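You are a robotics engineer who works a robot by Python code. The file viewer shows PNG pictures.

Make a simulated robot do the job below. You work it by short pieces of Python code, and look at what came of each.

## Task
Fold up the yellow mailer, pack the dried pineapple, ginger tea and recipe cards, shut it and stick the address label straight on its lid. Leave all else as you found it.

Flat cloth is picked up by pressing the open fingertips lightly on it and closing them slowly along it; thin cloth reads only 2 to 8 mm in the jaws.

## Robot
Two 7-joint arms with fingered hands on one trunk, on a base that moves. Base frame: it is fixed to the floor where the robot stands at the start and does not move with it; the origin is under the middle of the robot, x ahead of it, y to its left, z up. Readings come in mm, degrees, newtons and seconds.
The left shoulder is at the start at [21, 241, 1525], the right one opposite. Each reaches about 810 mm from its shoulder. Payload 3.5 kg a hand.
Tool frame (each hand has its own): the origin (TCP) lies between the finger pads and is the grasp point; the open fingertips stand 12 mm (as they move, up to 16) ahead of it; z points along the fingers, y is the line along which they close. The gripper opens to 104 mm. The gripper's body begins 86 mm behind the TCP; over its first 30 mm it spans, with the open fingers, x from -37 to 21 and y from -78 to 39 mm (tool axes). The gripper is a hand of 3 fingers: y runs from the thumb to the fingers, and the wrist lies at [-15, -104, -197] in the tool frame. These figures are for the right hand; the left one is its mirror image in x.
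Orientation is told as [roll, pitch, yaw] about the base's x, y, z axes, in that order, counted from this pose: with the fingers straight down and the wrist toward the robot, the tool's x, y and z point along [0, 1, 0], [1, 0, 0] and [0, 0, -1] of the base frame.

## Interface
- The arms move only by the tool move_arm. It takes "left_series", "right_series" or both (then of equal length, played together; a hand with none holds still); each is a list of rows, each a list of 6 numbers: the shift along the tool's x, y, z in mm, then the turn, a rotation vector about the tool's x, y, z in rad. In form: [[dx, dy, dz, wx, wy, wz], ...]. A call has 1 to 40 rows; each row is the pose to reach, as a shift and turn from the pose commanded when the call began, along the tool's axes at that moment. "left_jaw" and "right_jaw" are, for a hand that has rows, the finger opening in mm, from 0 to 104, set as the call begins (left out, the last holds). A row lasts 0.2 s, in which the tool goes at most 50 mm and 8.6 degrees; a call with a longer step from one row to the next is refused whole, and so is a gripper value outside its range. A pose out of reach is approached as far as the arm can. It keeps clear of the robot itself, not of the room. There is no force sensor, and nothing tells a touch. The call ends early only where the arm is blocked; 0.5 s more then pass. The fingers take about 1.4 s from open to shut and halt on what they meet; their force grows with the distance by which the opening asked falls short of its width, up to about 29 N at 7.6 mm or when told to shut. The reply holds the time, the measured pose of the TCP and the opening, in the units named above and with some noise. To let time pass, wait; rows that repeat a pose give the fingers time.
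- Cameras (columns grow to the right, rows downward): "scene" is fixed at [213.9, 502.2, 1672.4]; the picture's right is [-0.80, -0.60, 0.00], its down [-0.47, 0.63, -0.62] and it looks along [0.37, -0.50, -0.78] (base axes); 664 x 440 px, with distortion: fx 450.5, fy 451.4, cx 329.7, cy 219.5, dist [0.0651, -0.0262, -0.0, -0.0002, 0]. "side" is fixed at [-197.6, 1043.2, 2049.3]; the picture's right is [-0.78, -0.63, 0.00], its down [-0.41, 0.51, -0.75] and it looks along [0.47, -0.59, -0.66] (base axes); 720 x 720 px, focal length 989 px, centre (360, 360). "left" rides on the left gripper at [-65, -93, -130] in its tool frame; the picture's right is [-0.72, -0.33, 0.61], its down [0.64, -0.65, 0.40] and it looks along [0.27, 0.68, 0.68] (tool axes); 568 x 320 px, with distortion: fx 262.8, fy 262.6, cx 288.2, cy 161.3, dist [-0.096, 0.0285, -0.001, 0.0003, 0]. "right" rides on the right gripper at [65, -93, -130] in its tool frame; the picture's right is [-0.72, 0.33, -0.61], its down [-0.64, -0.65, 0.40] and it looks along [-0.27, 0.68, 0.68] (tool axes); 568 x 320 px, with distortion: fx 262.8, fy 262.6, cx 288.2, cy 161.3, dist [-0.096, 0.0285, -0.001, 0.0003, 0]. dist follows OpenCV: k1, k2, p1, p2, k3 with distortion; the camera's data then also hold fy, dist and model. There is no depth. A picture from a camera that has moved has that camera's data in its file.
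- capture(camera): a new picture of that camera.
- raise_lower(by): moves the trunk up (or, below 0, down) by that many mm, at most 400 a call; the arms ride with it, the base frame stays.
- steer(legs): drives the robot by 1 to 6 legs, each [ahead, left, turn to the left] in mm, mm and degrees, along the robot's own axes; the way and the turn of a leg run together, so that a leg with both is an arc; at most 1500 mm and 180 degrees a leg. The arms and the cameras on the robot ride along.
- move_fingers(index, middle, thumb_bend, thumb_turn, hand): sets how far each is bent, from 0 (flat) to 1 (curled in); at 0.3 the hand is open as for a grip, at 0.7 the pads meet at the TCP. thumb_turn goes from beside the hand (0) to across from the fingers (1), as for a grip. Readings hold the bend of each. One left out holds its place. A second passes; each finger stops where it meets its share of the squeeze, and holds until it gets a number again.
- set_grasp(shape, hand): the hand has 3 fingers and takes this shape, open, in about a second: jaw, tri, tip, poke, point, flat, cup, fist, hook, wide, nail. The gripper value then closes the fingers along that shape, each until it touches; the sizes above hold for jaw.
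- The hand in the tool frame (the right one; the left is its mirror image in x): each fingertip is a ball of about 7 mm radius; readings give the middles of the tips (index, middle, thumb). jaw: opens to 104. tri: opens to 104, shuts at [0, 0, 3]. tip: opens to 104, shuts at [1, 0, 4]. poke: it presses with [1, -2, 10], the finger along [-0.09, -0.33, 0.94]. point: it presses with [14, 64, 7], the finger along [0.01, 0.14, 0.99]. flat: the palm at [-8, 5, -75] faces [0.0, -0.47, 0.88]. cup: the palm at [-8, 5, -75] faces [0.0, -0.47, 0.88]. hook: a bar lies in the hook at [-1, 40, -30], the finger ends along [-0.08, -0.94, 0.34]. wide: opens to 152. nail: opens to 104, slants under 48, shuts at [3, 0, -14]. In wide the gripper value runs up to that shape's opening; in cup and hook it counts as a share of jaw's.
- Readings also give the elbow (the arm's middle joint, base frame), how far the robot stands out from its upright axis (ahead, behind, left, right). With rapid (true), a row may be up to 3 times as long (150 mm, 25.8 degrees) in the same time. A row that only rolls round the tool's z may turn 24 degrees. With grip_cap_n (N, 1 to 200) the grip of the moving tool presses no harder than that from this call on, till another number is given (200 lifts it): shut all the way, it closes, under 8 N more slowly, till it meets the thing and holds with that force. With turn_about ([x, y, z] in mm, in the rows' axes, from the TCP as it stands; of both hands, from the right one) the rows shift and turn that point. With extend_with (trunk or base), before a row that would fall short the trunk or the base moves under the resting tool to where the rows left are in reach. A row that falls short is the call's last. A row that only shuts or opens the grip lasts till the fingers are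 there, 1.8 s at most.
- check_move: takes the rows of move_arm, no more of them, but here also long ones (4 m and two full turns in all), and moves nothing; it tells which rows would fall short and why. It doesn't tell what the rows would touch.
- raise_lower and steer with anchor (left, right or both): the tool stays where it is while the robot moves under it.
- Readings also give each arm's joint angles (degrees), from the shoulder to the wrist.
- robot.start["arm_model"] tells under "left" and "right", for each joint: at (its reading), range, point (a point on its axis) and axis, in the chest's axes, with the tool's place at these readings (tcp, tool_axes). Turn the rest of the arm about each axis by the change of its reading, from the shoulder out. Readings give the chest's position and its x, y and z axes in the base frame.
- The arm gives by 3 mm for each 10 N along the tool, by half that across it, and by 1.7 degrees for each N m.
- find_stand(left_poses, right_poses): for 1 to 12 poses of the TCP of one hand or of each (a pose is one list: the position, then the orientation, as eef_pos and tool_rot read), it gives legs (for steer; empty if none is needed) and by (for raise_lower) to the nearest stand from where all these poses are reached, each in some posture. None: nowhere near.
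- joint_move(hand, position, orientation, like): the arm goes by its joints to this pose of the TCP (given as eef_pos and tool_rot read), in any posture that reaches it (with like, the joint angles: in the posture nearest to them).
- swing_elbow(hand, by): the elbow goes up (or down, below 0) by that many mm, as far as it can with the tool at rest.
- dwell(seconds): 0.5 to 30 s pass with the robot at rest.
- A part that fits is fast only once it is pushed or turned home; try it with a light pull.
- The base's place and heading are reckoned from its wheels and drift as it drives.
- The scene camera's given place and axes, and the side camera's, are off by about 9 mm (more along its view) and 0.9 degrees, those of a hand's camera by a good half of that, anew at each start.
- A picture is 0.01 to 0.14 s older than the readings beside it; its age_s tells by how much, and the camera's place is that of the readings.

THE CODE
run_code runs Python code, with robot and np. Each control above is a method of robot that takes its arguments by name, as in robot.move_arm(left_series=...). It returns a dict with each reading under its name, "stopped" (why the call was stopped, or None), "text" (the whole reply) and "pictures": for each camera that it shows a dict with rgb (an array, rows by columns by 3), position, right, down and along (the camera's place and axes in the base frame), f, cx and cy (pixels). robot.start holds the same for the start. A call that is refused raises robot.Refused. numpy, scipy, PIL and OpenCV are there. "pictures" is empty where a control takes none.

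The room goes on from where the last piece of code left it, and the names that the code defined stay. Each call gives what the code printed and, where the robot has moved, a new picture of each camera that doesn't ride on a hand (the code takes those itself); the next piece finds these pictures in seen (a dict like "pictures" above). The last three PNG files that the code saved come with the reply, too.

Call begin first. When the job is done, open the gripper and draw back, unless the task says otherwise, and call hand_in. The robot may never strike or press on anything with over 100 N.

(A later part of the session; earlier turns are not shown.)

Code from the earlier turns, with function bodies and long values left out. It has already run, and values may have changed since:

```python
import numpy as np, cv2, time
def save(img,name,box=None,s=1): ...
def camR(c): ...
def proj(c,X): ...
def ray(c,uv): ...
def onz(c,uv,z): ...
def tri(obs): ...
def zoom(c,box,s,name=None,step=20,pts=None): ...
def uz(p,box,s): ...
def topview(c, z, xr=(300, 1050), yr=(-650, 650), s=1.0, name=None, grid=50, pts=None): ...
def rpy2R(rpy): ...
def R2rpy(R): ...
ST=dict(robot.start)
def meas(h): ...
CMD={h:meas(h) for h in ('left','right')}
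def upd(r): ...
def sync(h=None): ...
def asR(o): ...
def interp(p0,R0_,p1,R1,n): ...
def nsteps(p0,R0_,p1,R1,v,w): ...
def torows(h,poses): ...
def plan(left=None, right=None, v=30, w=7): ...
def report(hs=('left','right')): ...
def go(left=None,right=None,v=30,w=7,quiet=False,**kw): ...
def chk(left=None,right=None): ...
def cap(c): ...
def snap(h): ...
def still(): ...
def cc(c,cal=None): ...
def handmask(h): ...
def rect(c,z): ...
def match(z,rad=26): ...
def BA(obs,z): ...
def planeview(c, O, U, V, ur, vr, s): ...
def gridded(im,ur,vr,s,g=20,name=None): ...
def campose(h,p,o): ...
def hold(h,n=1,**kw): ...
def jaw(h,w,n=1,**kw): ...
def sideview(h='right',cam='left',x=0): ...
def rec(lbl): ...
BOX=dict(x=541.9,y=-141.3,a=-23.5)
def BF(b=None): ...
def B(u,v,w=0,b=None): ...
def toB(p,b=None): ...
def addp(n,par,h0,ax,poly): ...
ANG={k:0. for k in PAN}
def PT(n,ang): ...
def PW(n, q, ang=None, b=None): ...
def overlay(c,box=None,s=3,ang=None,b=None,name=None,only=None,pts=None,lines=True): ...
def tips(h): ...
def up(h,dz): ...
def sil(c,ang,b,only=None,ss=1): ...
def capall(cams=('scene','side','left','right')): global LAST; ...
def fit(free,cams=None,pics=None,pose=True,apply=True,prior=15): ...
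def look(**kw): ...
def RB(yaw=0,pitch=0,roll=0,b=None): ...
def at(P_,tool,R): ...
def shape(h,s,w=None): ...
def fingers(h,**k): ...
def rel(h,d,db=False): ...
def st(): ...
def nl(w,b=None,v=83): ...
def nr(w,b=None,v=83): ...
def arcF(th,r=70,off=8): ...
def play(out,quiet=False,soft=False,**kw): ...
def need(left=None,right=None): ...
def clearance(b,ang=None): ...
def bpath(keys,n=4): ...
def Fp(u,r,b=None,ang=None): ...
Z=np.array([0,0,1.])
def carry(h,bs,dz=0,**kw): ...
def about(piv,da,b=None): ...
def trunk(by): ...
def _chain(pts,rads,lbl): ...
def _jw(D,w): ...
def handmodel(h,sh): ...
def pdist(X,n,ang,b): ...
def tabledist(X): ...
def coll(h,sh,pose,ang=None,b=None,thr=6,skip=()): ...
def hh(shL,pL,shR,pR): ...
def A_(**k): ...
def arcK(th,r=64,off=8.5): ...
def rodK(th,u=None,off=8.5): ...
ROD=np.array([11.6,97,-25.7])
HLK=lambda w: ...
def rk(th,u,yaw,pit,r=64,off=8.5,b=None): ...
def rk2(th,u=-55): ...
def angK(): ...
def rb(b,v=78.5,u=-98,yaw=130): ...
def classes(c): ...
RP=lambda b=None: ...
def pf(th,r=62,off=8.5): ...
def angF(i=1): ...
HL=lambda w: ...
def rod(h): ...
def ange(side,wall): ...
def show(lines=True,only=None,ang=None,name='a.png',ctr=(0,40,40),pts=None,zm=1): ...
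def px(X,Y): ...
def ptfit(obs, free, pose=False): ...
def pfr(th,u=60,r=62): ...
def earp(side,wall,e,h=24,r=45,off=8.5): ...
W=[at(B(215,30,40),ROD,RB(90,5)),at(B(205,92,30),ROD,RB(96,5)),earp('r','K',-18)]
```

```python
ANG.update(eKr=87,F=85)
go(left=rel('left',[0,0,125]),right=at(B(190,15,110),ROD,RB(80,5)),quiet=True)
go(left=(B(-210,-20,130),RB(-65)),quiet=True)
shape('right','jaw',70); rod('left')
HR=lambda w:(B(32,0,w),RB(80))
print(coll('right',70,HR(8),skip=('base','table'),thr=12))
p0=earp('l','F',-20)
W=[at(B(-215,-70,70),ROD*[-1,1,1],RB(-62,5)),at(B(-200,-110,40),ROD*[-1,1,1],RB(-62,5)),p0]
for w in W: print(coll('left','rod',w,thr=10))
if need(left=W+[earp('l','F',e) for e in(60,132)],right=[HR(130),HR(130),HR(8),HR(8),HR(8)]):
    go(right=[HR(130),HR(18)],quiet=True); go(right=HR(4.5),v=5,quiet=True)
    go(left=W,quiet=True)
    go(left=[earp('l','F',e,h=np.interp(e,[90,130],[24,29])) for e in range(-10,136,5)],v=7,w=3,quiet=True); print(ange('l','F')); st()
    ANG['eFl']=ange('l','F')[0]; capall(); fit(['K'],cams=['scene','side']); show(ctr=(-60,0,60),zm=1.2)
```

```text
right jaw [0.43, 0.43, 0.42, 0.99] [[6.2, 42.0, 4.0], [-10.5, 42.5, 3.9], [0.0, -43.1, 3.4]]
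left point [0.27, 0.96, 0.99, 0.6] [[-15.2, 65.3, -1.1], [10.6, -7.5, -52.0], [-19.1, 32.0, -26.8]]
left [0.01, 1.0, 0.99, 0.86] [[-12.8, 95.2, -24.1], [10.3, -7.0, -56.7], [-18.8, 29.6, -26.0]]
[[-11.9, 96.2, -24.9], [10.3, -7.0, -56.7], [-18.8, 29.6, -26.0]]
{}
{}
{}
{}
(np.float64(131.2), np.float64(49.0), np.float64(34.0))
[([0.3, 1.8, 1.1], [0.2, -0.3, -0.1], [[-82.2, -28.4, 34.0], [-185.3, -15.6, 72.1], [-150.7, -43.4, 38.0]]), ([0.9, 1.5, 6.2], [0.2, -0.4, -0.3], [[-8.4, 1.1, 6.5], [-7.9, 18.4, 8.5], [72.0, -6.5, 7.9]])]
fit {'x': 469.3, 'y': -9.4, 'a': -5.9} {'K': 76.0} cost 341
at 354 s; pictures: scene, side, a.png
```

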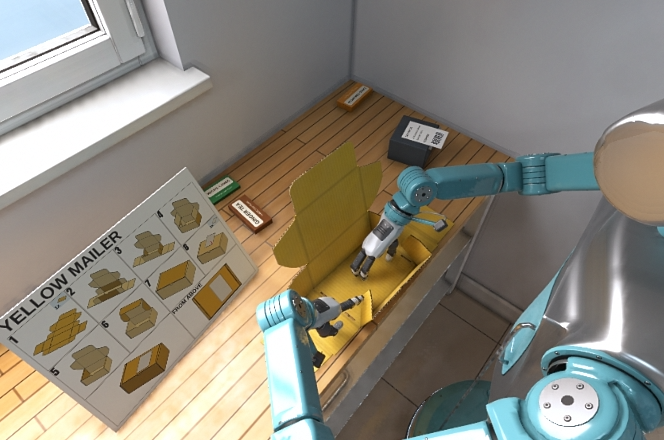

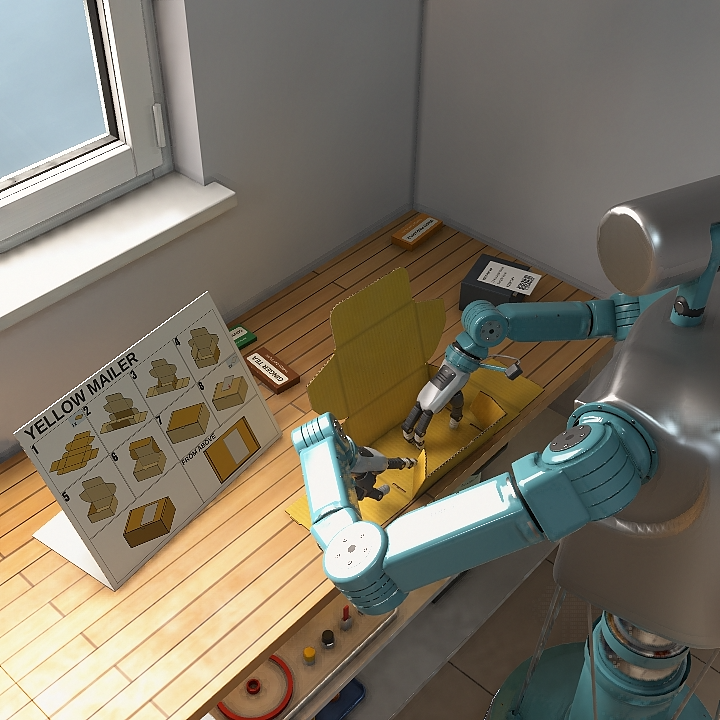

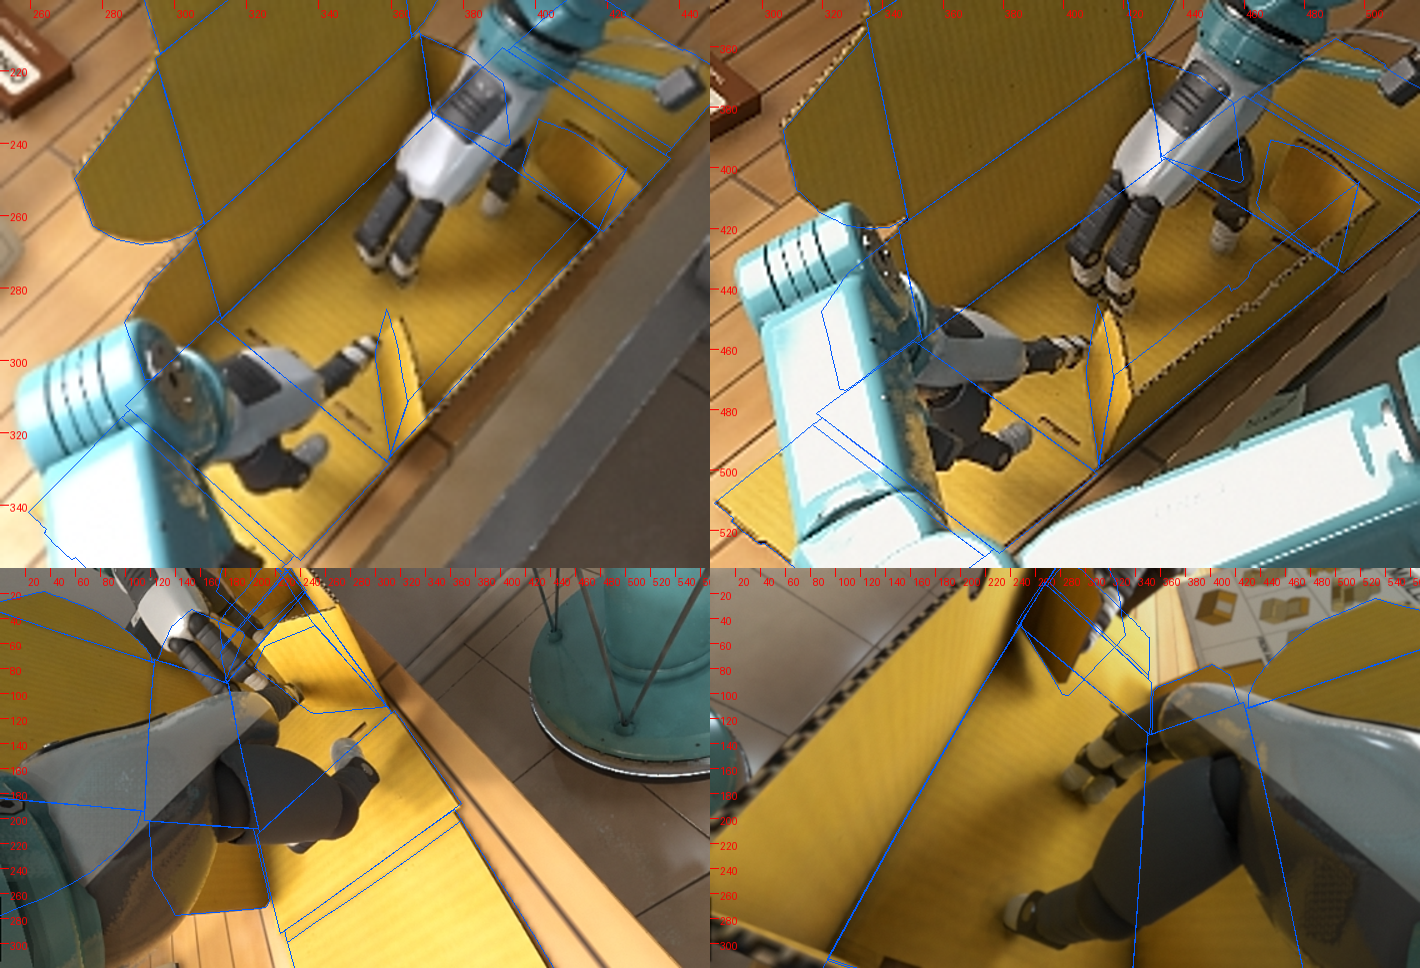

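```python
RL=ROD*[-1,1,1]
go(left=earp('l','F',139,h=32),v=4,quiet=True); print(ange('l','F'))
go(left=[at(B(-100,-27,32),RL,RB(-88,5)),at(B(-160,-27,36),RL,RB(-88,5))],v=8,quiet=True)
ANG.update(eFl=88,F=76)
W=[at(B(-215,30,40),RL,RB(-90,5)),at(B(-205,96,30),RL,RB(-96,5)),earp('l','K',-24)]
for w in W: print(coll('left','rod',w,thr=10))
if need(left=W+[earp('l','K',e) for e in(0,60,132)]):
    go(left=W,quiet=True)
    go(left=[earp('l','K',e,h=np.interp(e,[90,130],[24,30])) for e in range(-15,136,5)],v=7,w=3,quiet=True); print(ange('l','K'))
    ANG['eKl']=ange('l','K')[0]-5; capall(); fit(['K'],cams=['scene','side']); show(ctr=(-60,0,60),zm=1.2)
```

```text
(np.float64(151.0), np.float64(42.5), np.float64(40.1))
{}
{}
{'eKl:ind0': 6}
['left hand would fall short: row 2, 3, 4, 5, 6 (row 2: the arm is stretched; short by 40.0 mm and 3.0 degrees; another posture of the arm reaches the last pose; with extend_with the robot looks for a place from which the rows are in reach)']
at 359 s; pictures: scene, side
```

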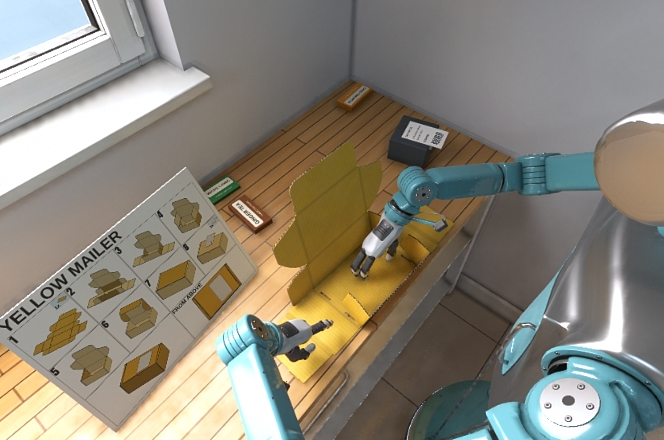

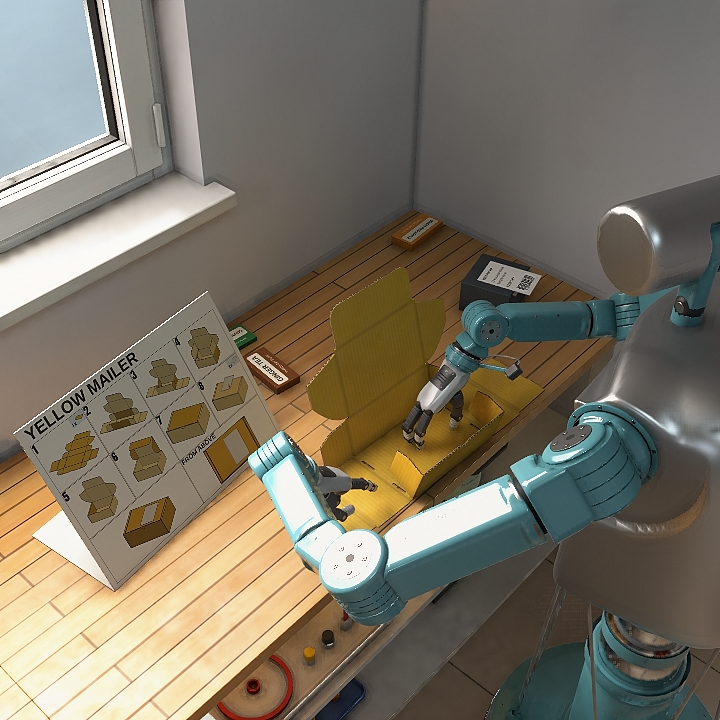

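```python
def earKl(e,h=24,r=48,off=8.5):
    P_=PW('eKl',[-(108+r),70+h,-off],A_(eKl=e,K=84))
    return at(P_,RL,RB(-np.interp(e,[0,60,132],[72,78,78]),5))
W=[at(B(-225,30,40),RL,RB(-75,5)),at(B(-215,100,30),RL,RB(-72,5)),earKl(-26)]
for w in W: print(coll('left','rod',w,thr=10))
for e in(0,30,60,90,130): print(e,coll('left','rod',earKl(e),A_(eKl=e,K=84),thr=6))
print(need(left=W+[earKl(e) for e in(0,60,132)]))
capall(); fit(['K'],cams=['scene','side']); show(ctr=(-60,0,60),zm=1.2)
```

```text
{}
{}
{'eKl:ind0': -2}
0 {'eKl:ind1': -8}
30 {'eKl:ind2': 0}
60 {'eKl:ind2': 0}
90 {'eKl:ind2': 0}
130 {'eKl:ind2': 0}
True
fit {'x': 469.2, 'y': -10.0, 'a': -5.9} {'K': 75.9} cost 358
at 359 s; pictures: scene, side, a.png
```

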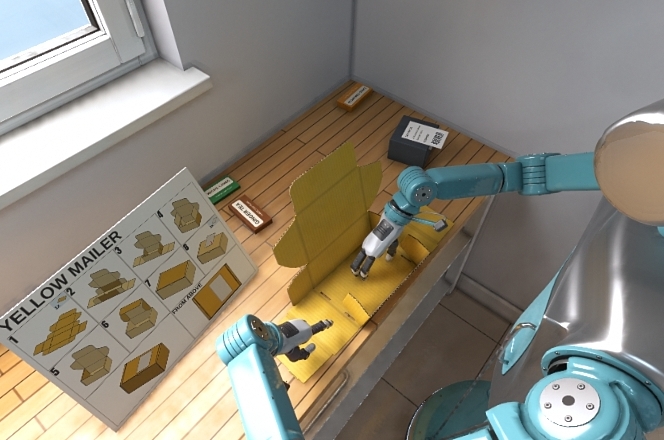

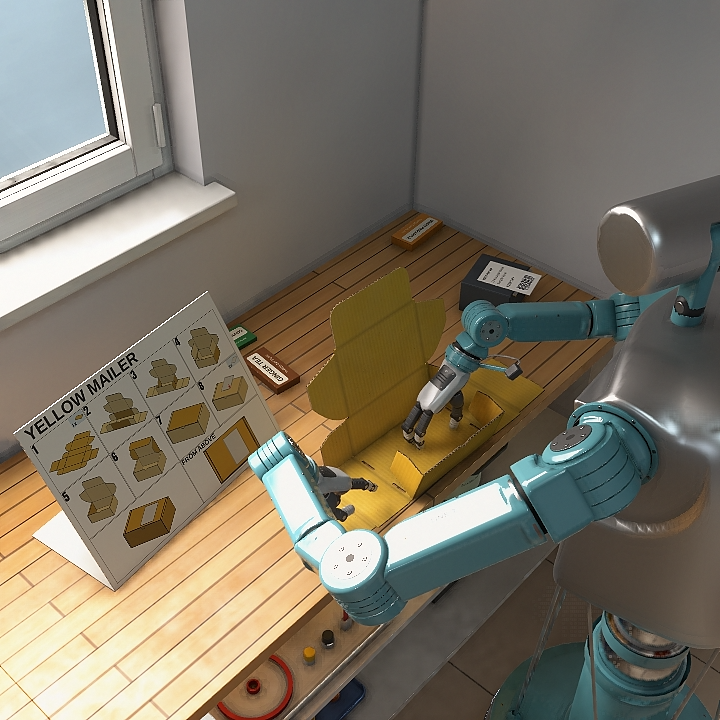

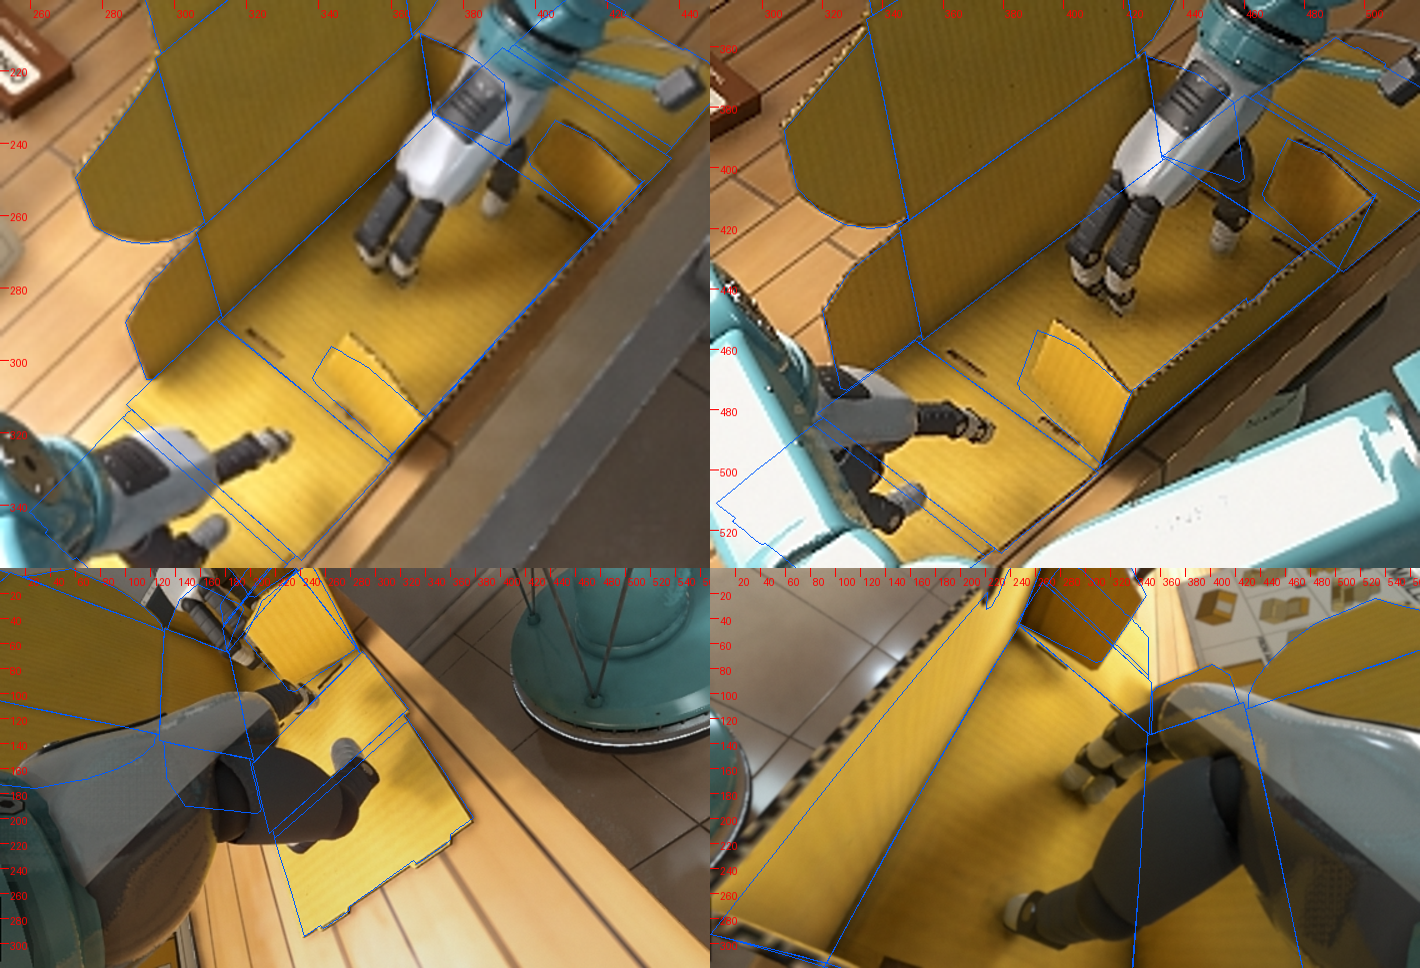

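```python
ANG.update(eFl=98,F=77)
go(left=W,quiet=True)
go(left=[earKl(e,h=np.interp(e,[90,130],[24,30])) for e in range(-15,131,5)],v=7,w=3,quiet=True); print(ange('l','K'))
ANG['eKl']=ange('l','K')[0]-5; capall(); fit(['K'],cams=['scene','side']); show(ctr=(-60,0,60),zm=1.2)
```

```text
(np.float64(120.4), np.float64(41.1), np.float64(27.4))
fit {'x': 480.5, 'y': -10.9, 'a': -12.4} {'K': 56.2} cost 757
at 369 s; pictures: scene, side, a.png
```

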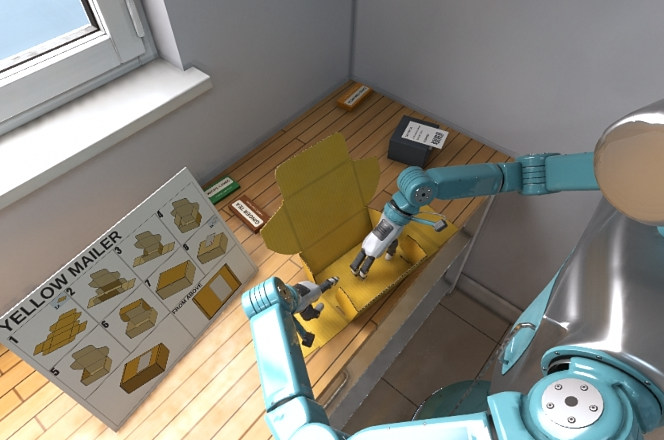

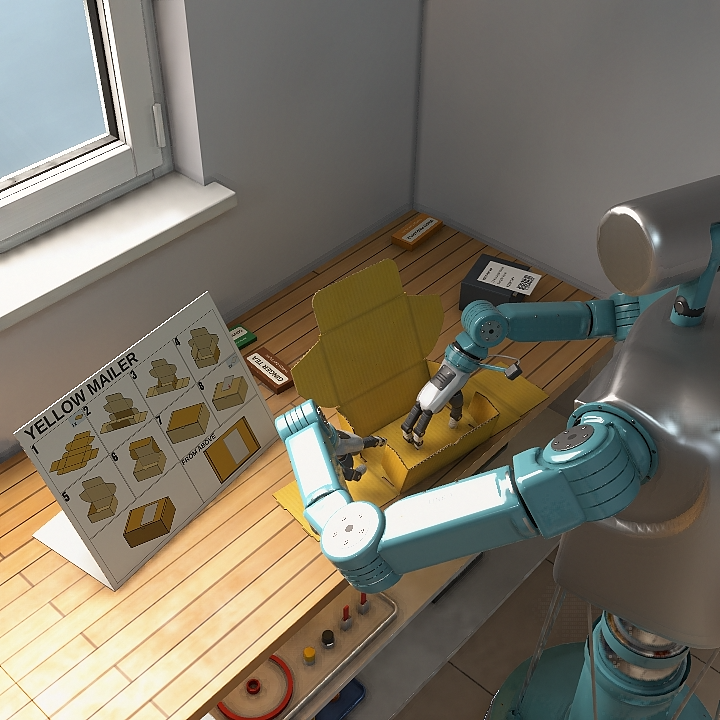

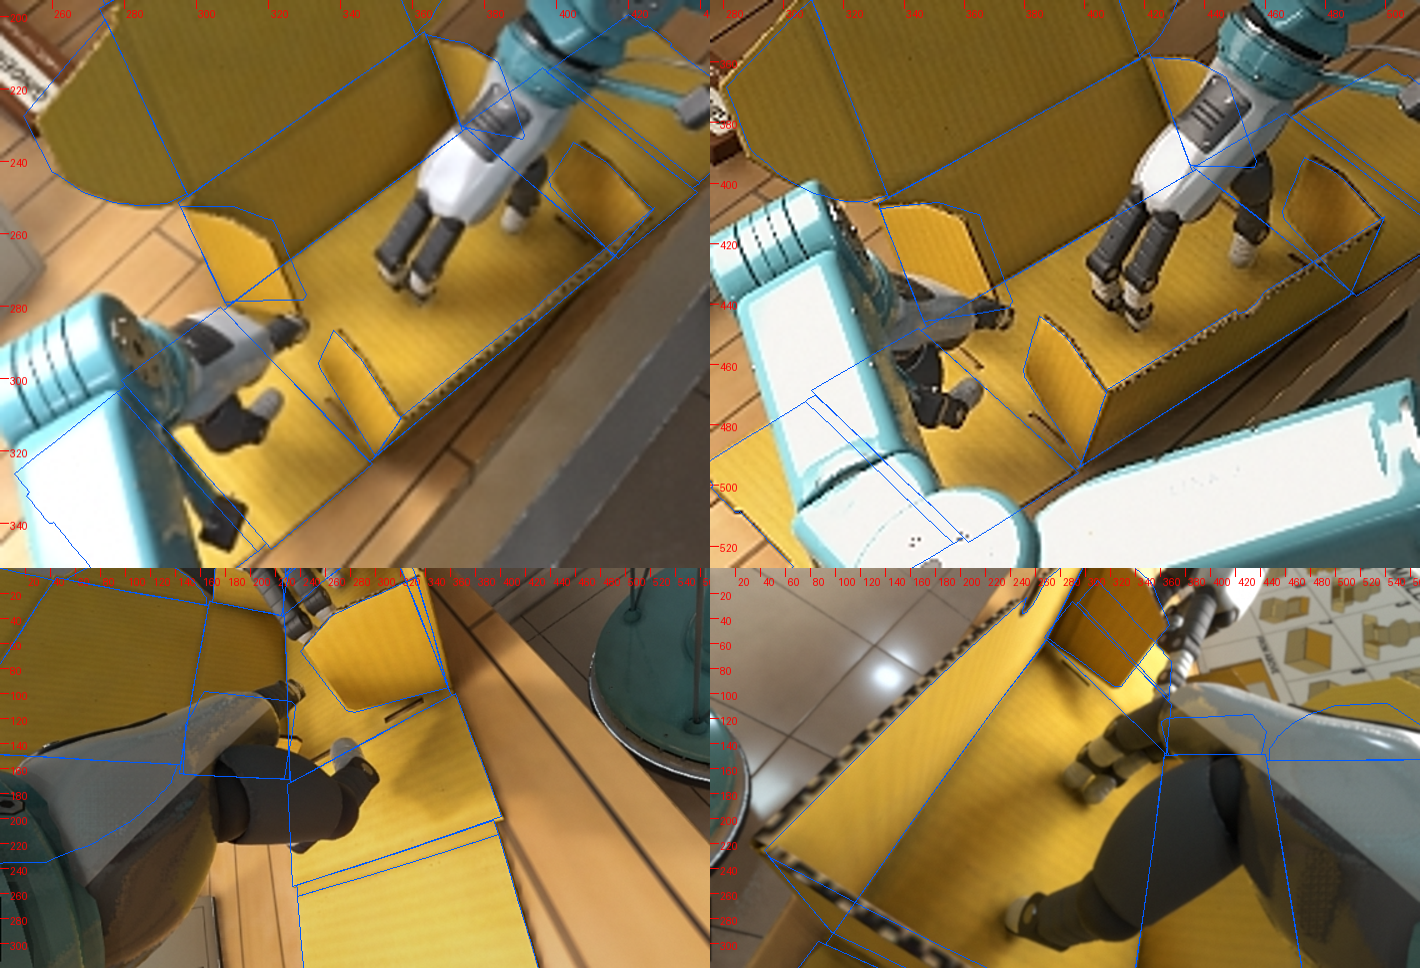

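```python
go(left=[rel('left',[-15,-10,0],True),rel('left',[-75,-14,8],True)],v=6,quiet=True)
ANG.update(eKl=80,K=70); capall(); fit(['K','lid'],cams=['scene','side','left']); show(ctr=(-60,0,60),zm=1.2)
```

```text
fit {'x': 479.5, 'y': -10.4, 'a': -12.3} {'K': 64.8, 'lid': 1.9} cost 439
at 372 s; pictures: scene, side, a.png
```

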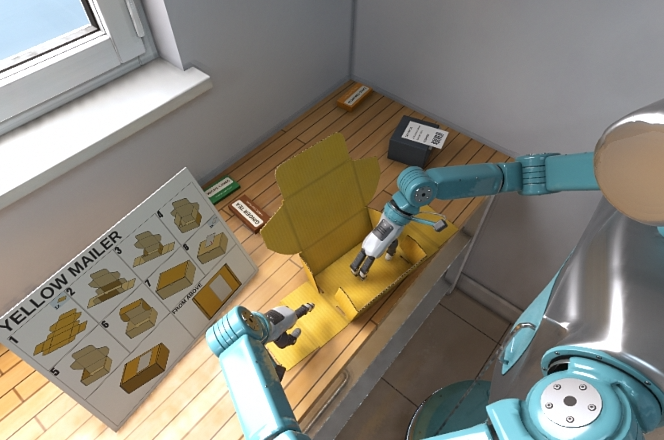

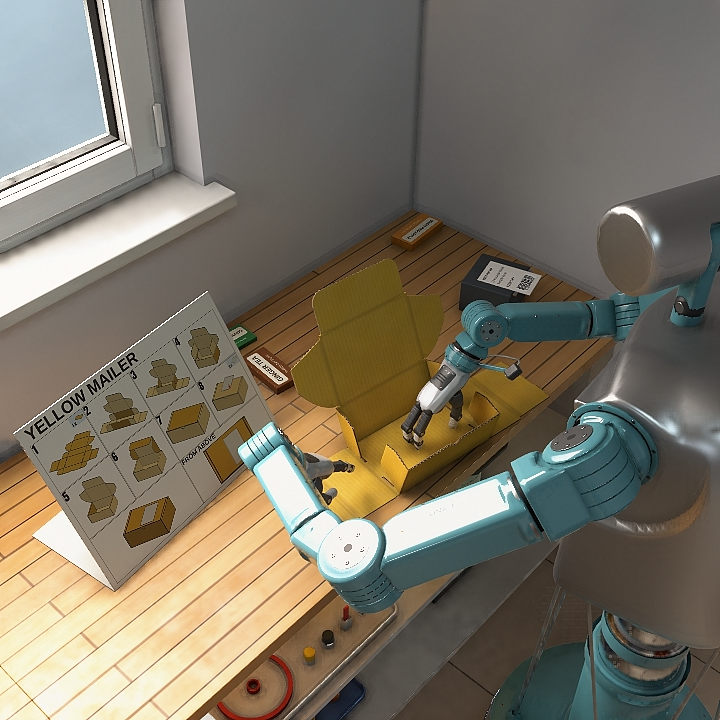

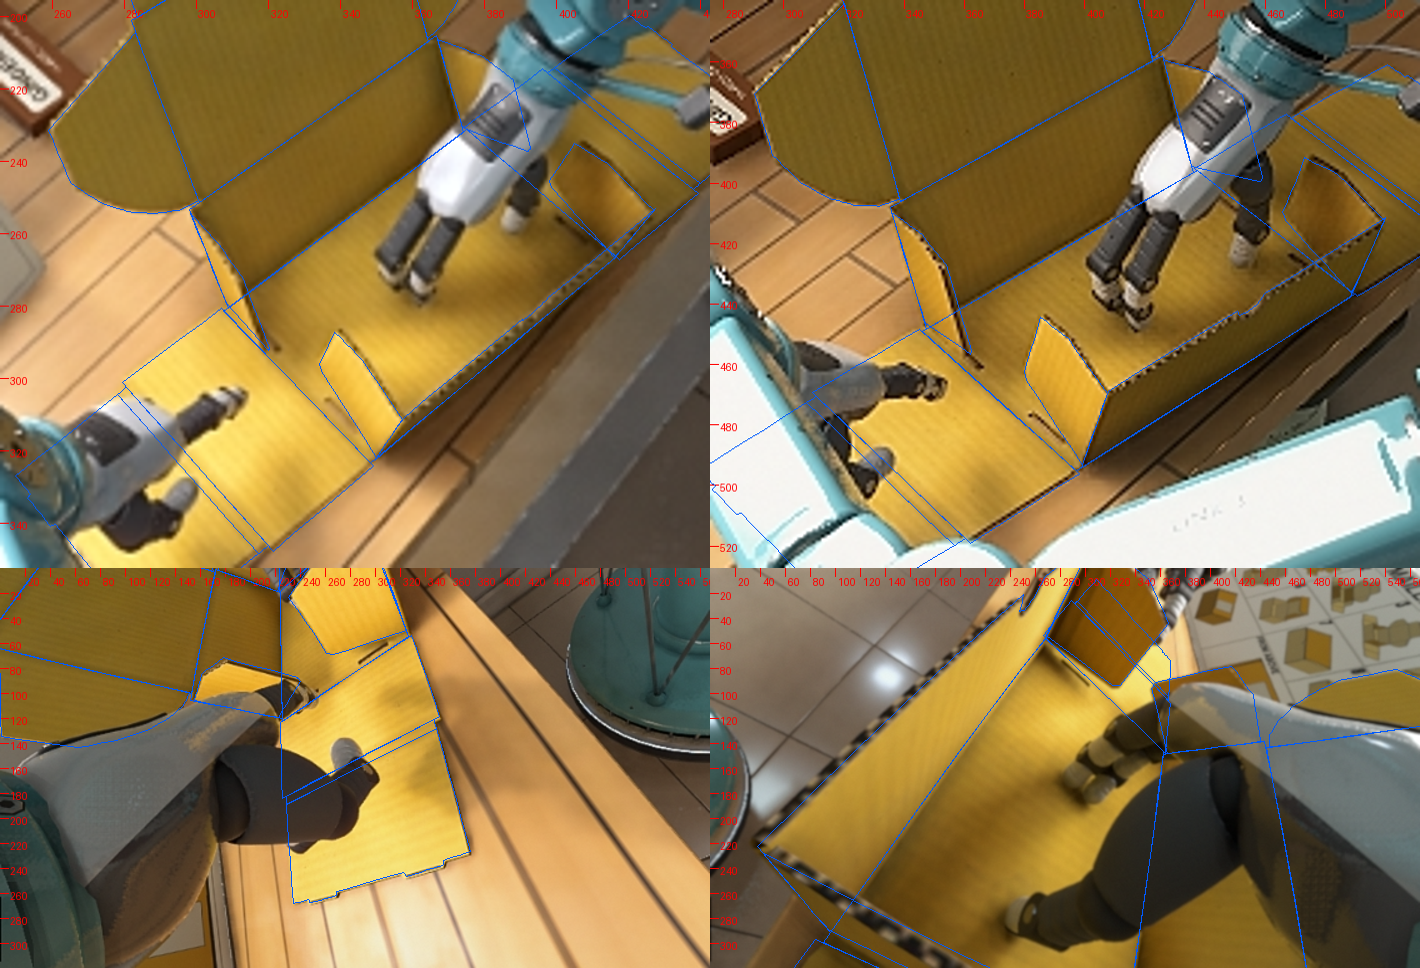

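```python
CP=np.array([-12,80,-42.])
def pk(th,dz): return at(PW('eKl',[-152,145,0],A_(K=th))+dz*Z,CP,RB(-70,-28))
for th in(65,80,93): print(coll('left','rod',pk(th,8),A_(K=th),thr=8),hh('rod',pk(th,8),70,CMD['right']))
W=[at(B(-215,30,105),CP,RB(-70,-28)),pk(65,22)]
if need(left=W+[pk(93,0)]):
    go(left=W,quiet=True); go(left=pk(65,5),v=5,quiet=True)
    go(left=[pk(t,3.5) for t in range(69,98,4)],v=4,quiet=True); st()
    ANG['K']=90; capall(); fit(['K','lid'],cams=['scene','side']); show(ctr=(-60,0,60),zm=1.2,name='b.png')
    go(left=[rel('left',[-5,0,16],True),rel('left',[-70,-15,25],True)],v=8,quiet=True)
    capall(); fit(['K','lid'],cams=['scene','side','left']); show(ctr=(-60,0,60),zm=1.2)
```

```text
{'eKl:ind1': -1} (88, 'ind2', 'mid0')
{'eKl:ind1': -1} (74, 'ind2', 'mid0')
{'eKl:ind1': -2} (63, 'ind2', 'mid0')
[([-0.3, 0.8, 1.0], [0.0, 0.0, -0.1], [[-94.5, 25.7, 66.0], [-202.7, 9.7, 45.8], [-148.8, -1.7, 35.9]]), ([1.6, 1.7, 6.1], [0.1, -0.4, -0.3], [[-10.8, -9.6, 6.1], [-8.5, 6.0, 8.3], [73.7, -9.2, 7.6]])]
fit {'x': 479.8, 'y': -10.3, 'a': -12.4} {'K': 77.2, 'lid': 1.2} cost 353
fit {'x': 479.8, 'y': -10.3, 'a': -12.4} {'K': 77.3, 'lid': 1.1} cost 448
at 382 s; pictures: scene, side, b.png, a.png
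```

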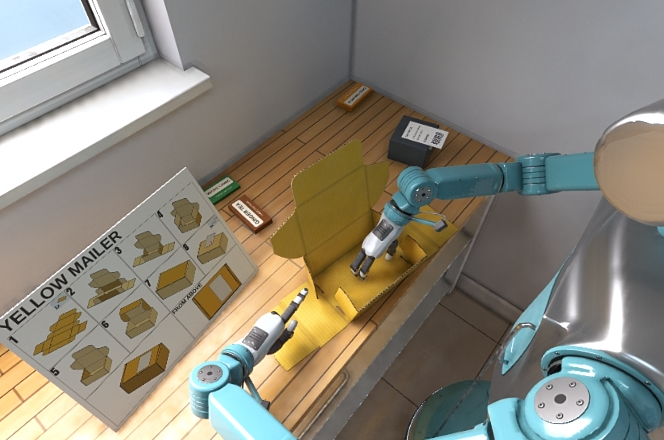

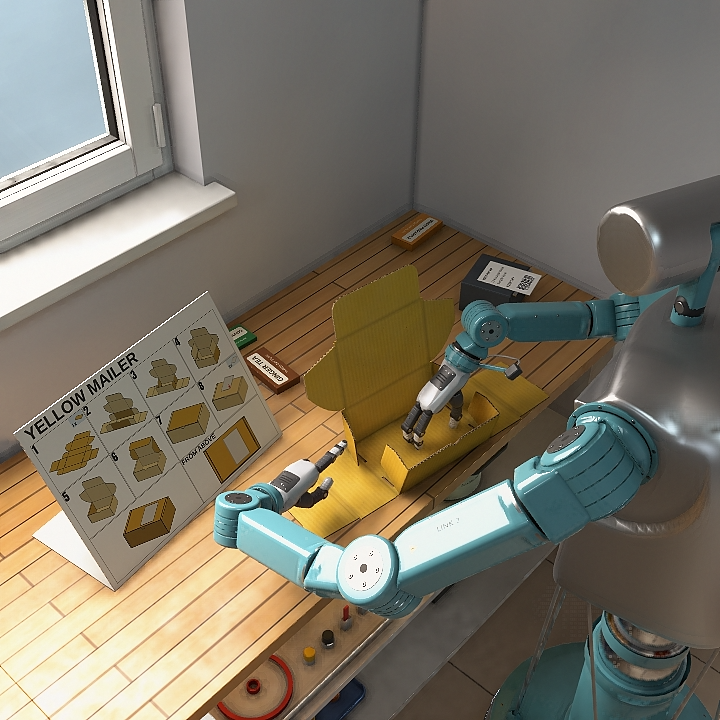

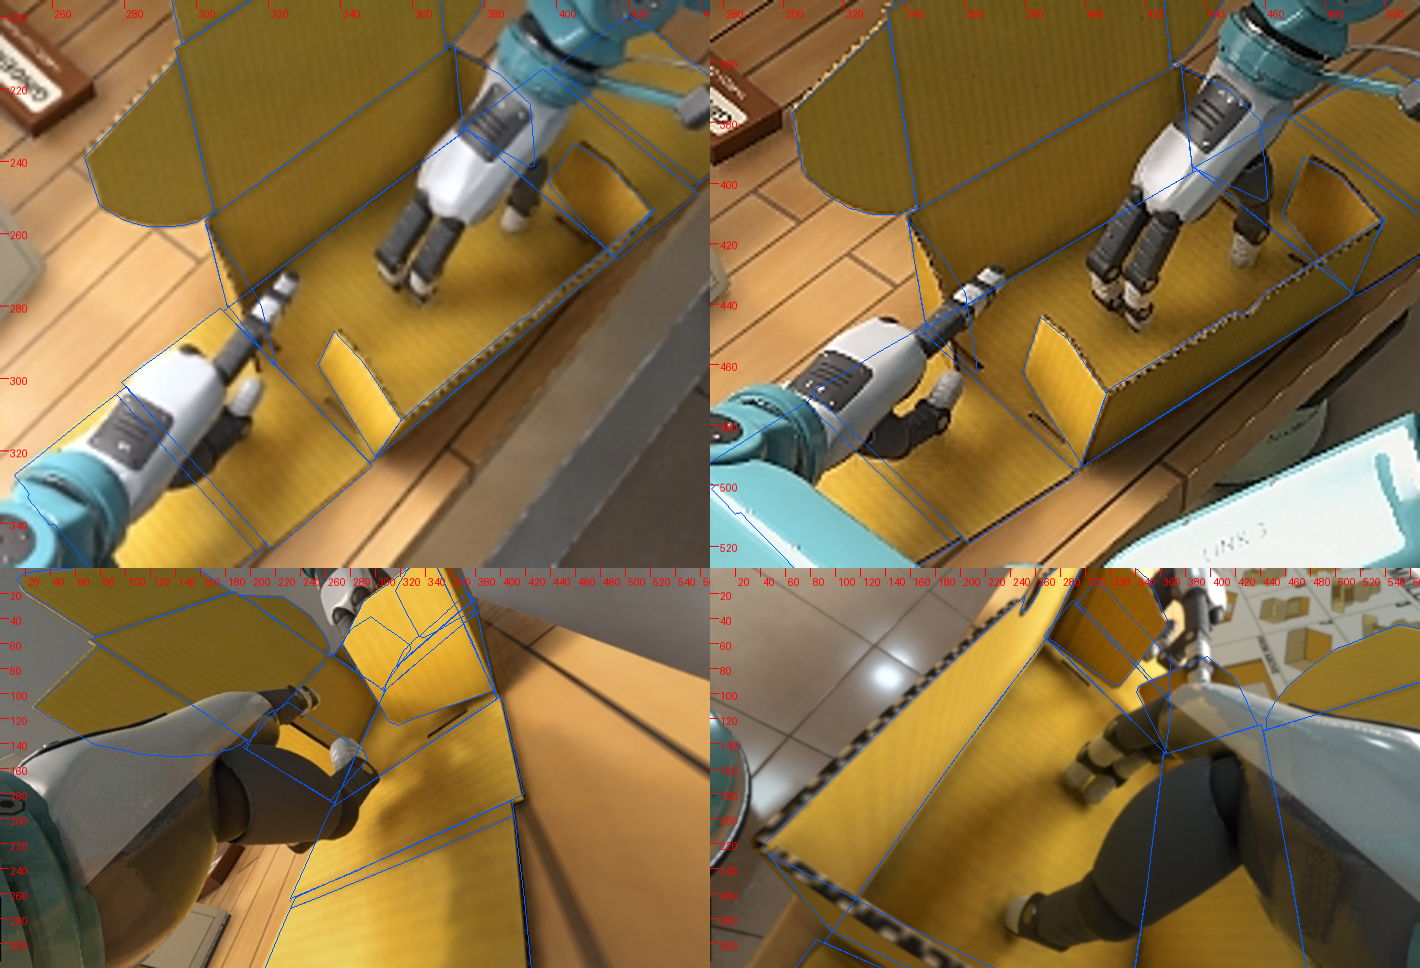

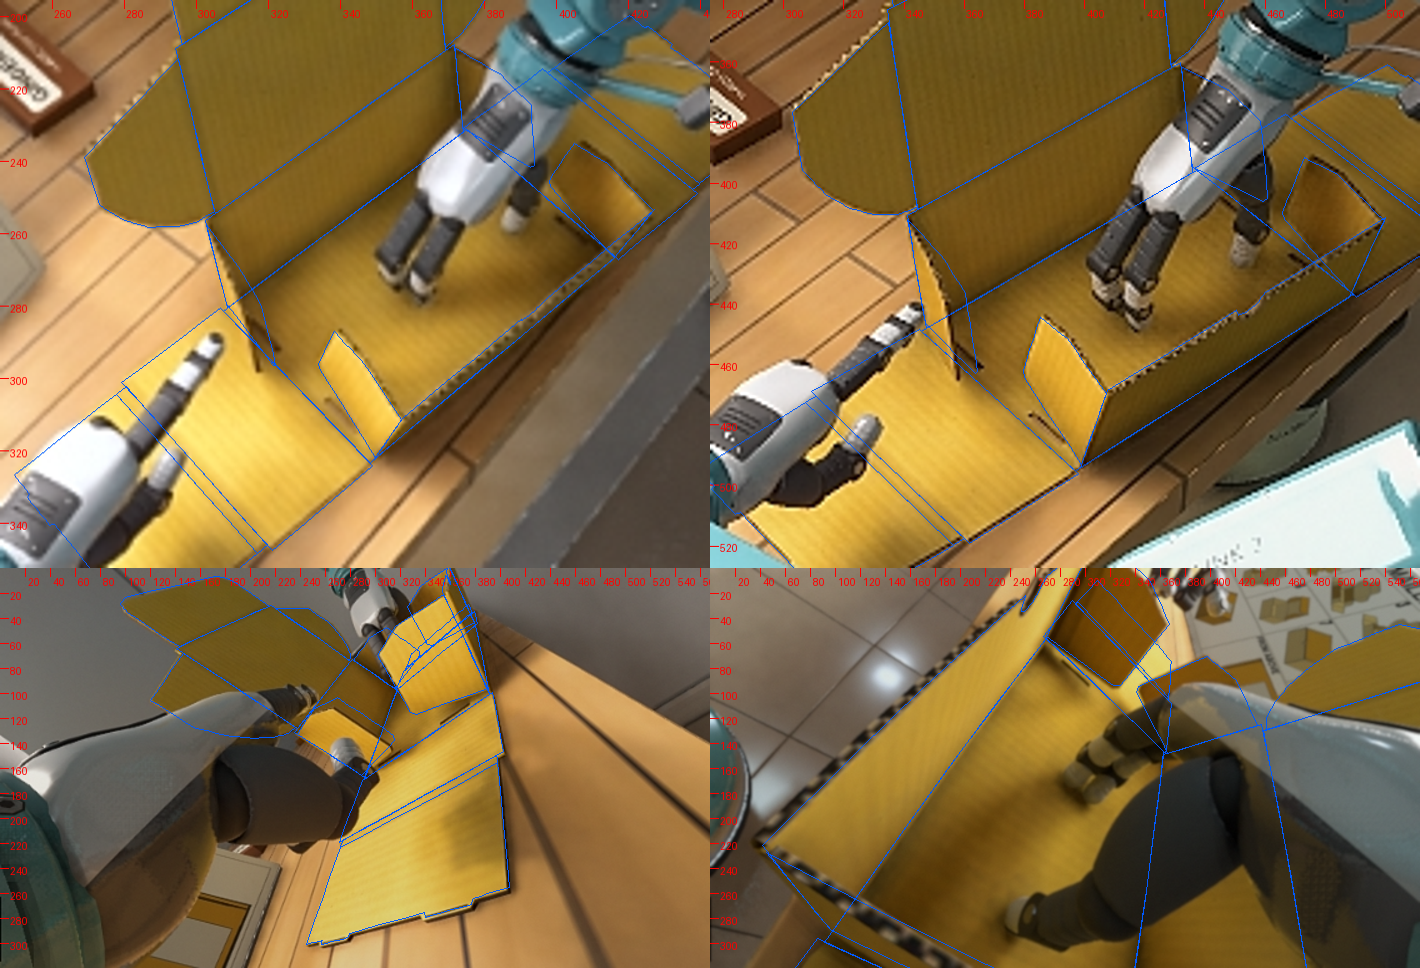

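```python
ANG.update(eKl=72)
def lp(u,v=40,w=46,yaw=-78): return at(B(u,v,w),RL,RB(yaw,-5))
for u,e in((-135,72),(-100,110),(-86,128)): print(coll('left','rod',lp(u),A_(eKl=e),thr=8))
if need(left=[lp(-160),lp(-85)]):
    go(left=lp(-160),quiet=True); go(left=lp(-86),v=5,quiet=True); st()
    ANG['eKl']=125; capall(); fit(['K'],cams=['scene','side']); show(ctr=(-60,0,60),zm=1.2,name='b.png')
    go(left=lp(-165),v=8,quiet=True)
    ANG['eKl']=87; capall(); fit(['K'],cams=['scene','side']); show(ctr=(-60,0,60),zm=1.2)
```

```text
{'eKl:ind2': 5}
{'eKl:ind2': -2}
{'eKl:ind2': -1}
[([-0.4, 1.4, 1.2], [0.1, -0.1, -0.2], [[-93.5, 38.2, 40.2], [-195.7, 38.6, 69.0], [-151.5, 18.1, 41.5]]), ([1.6, 1.7, 6.1], [0.1, -0.4, -0.3], [[-10.6, -10.0, 6.1], [-8.3, 5.7, 8.3], [73.2, -10.1, 7.6]])]
fit {'x': 480.7, 'y': -11.3, 'a': -12.2} {'K': 71.5} cost 406
fit {'x': 480.2, 'y': -10.9, 'a': -12.4} {'K': 66.2} cost 458
at 390 s; pictures: scene, side, b.png, a.png
```

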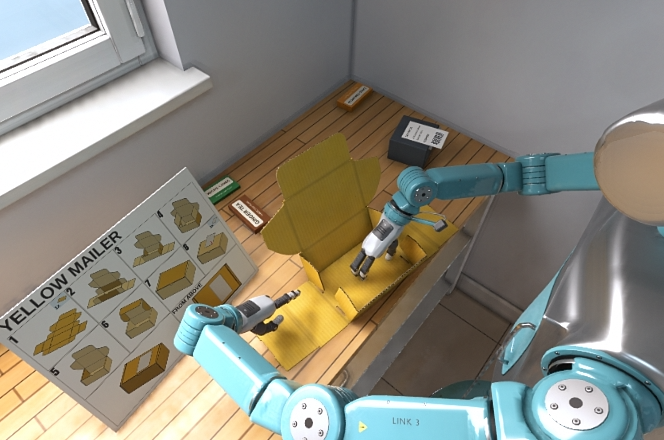

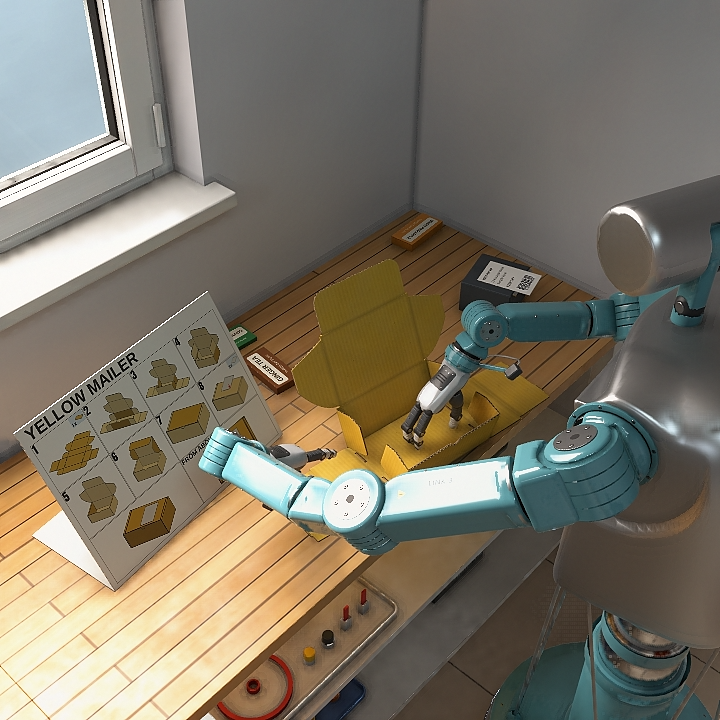

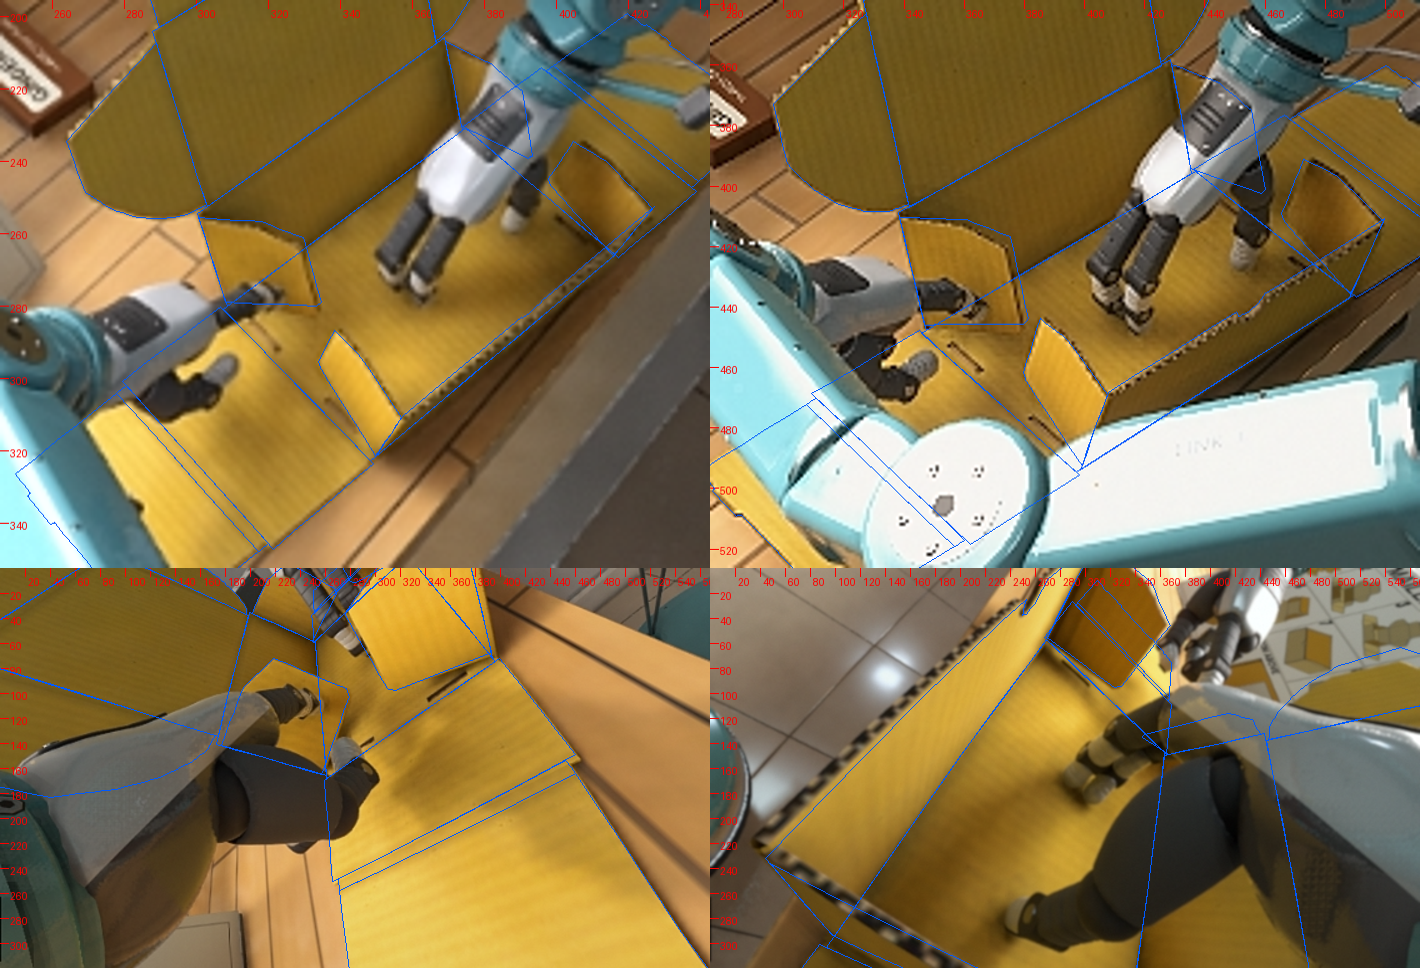

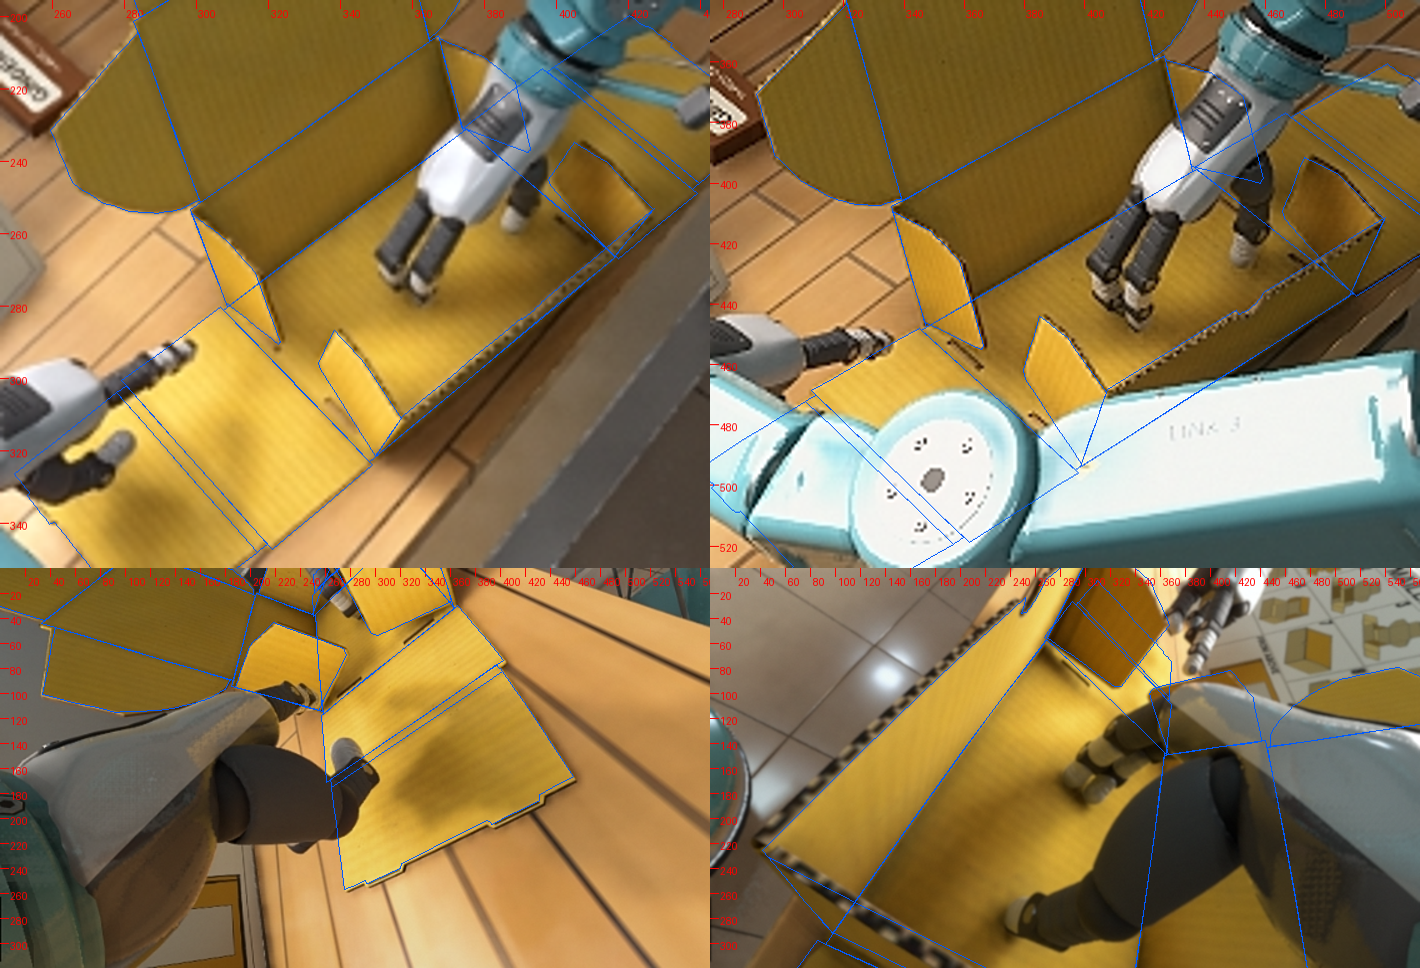

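```python
go(left=at(B(-260,-20,110),RL,RB(-70,-5)),quiet=True)
go(right=rel('right',[0,0,16]),quiet=True)
hd=lambda v,w,b=None:(B(5,v,w,b),RB(86,b=b))
print(coll('right',70,hd(-56,10),thr=5))
NB=dict(x=428,y=-5,a=-3.8)
if need(right=[hd(-45,22),hd(-56,10,NB)]):
    go(right=[hd(-45,22),hd(-45,10.5)],v=10,quiet=True); go(right=hd(-56,10.5),v=5,quiet=True)
    go(right=[hd(-56,10.5,b) for b in bpath([dict(BOX),NB])],v=6,w=2,quiet=True); BOX.update(NB)
    go(right=[hd(-52,24),hd(-10,30)],v=8,quiet=True)
    capall(); fit(['K'],cams=['scene','side','left']); show(ctr=(0,0,40),zm=.9)
    for q in[(-190,-72),(-275,-66),(190,-72),(275,-66),(0,0)]: p=B(*q,0); print(q,p.round(),'overhang',round(378+.066*p[1]-p[0]))
```

```text
{'base:ind2': -2, 'base:mid2': -2, 'base:thu2': -2, 'F:ind2': 4, 'F:thu2': 3, 'table:ind2': 1, 'table:mid2': 0, 'table:thu2': 0}
fit {'x': 433.4, 'y': -5.0, 'a': -4.7} {'K': 68.0} cost 267
(-190, -72) [377. 190. 763.] overhang 13
(-275, -66) [390. 275. 763.] overhang 6
(190, -72) [ 346. -188.  763.] overhang 20
(275, -66) [ 345. -274.  763.] overhang 15
(0, 0) [433.  -5. 763.] overhang -56
at 401 s; pictures: scene, side, a.png
```

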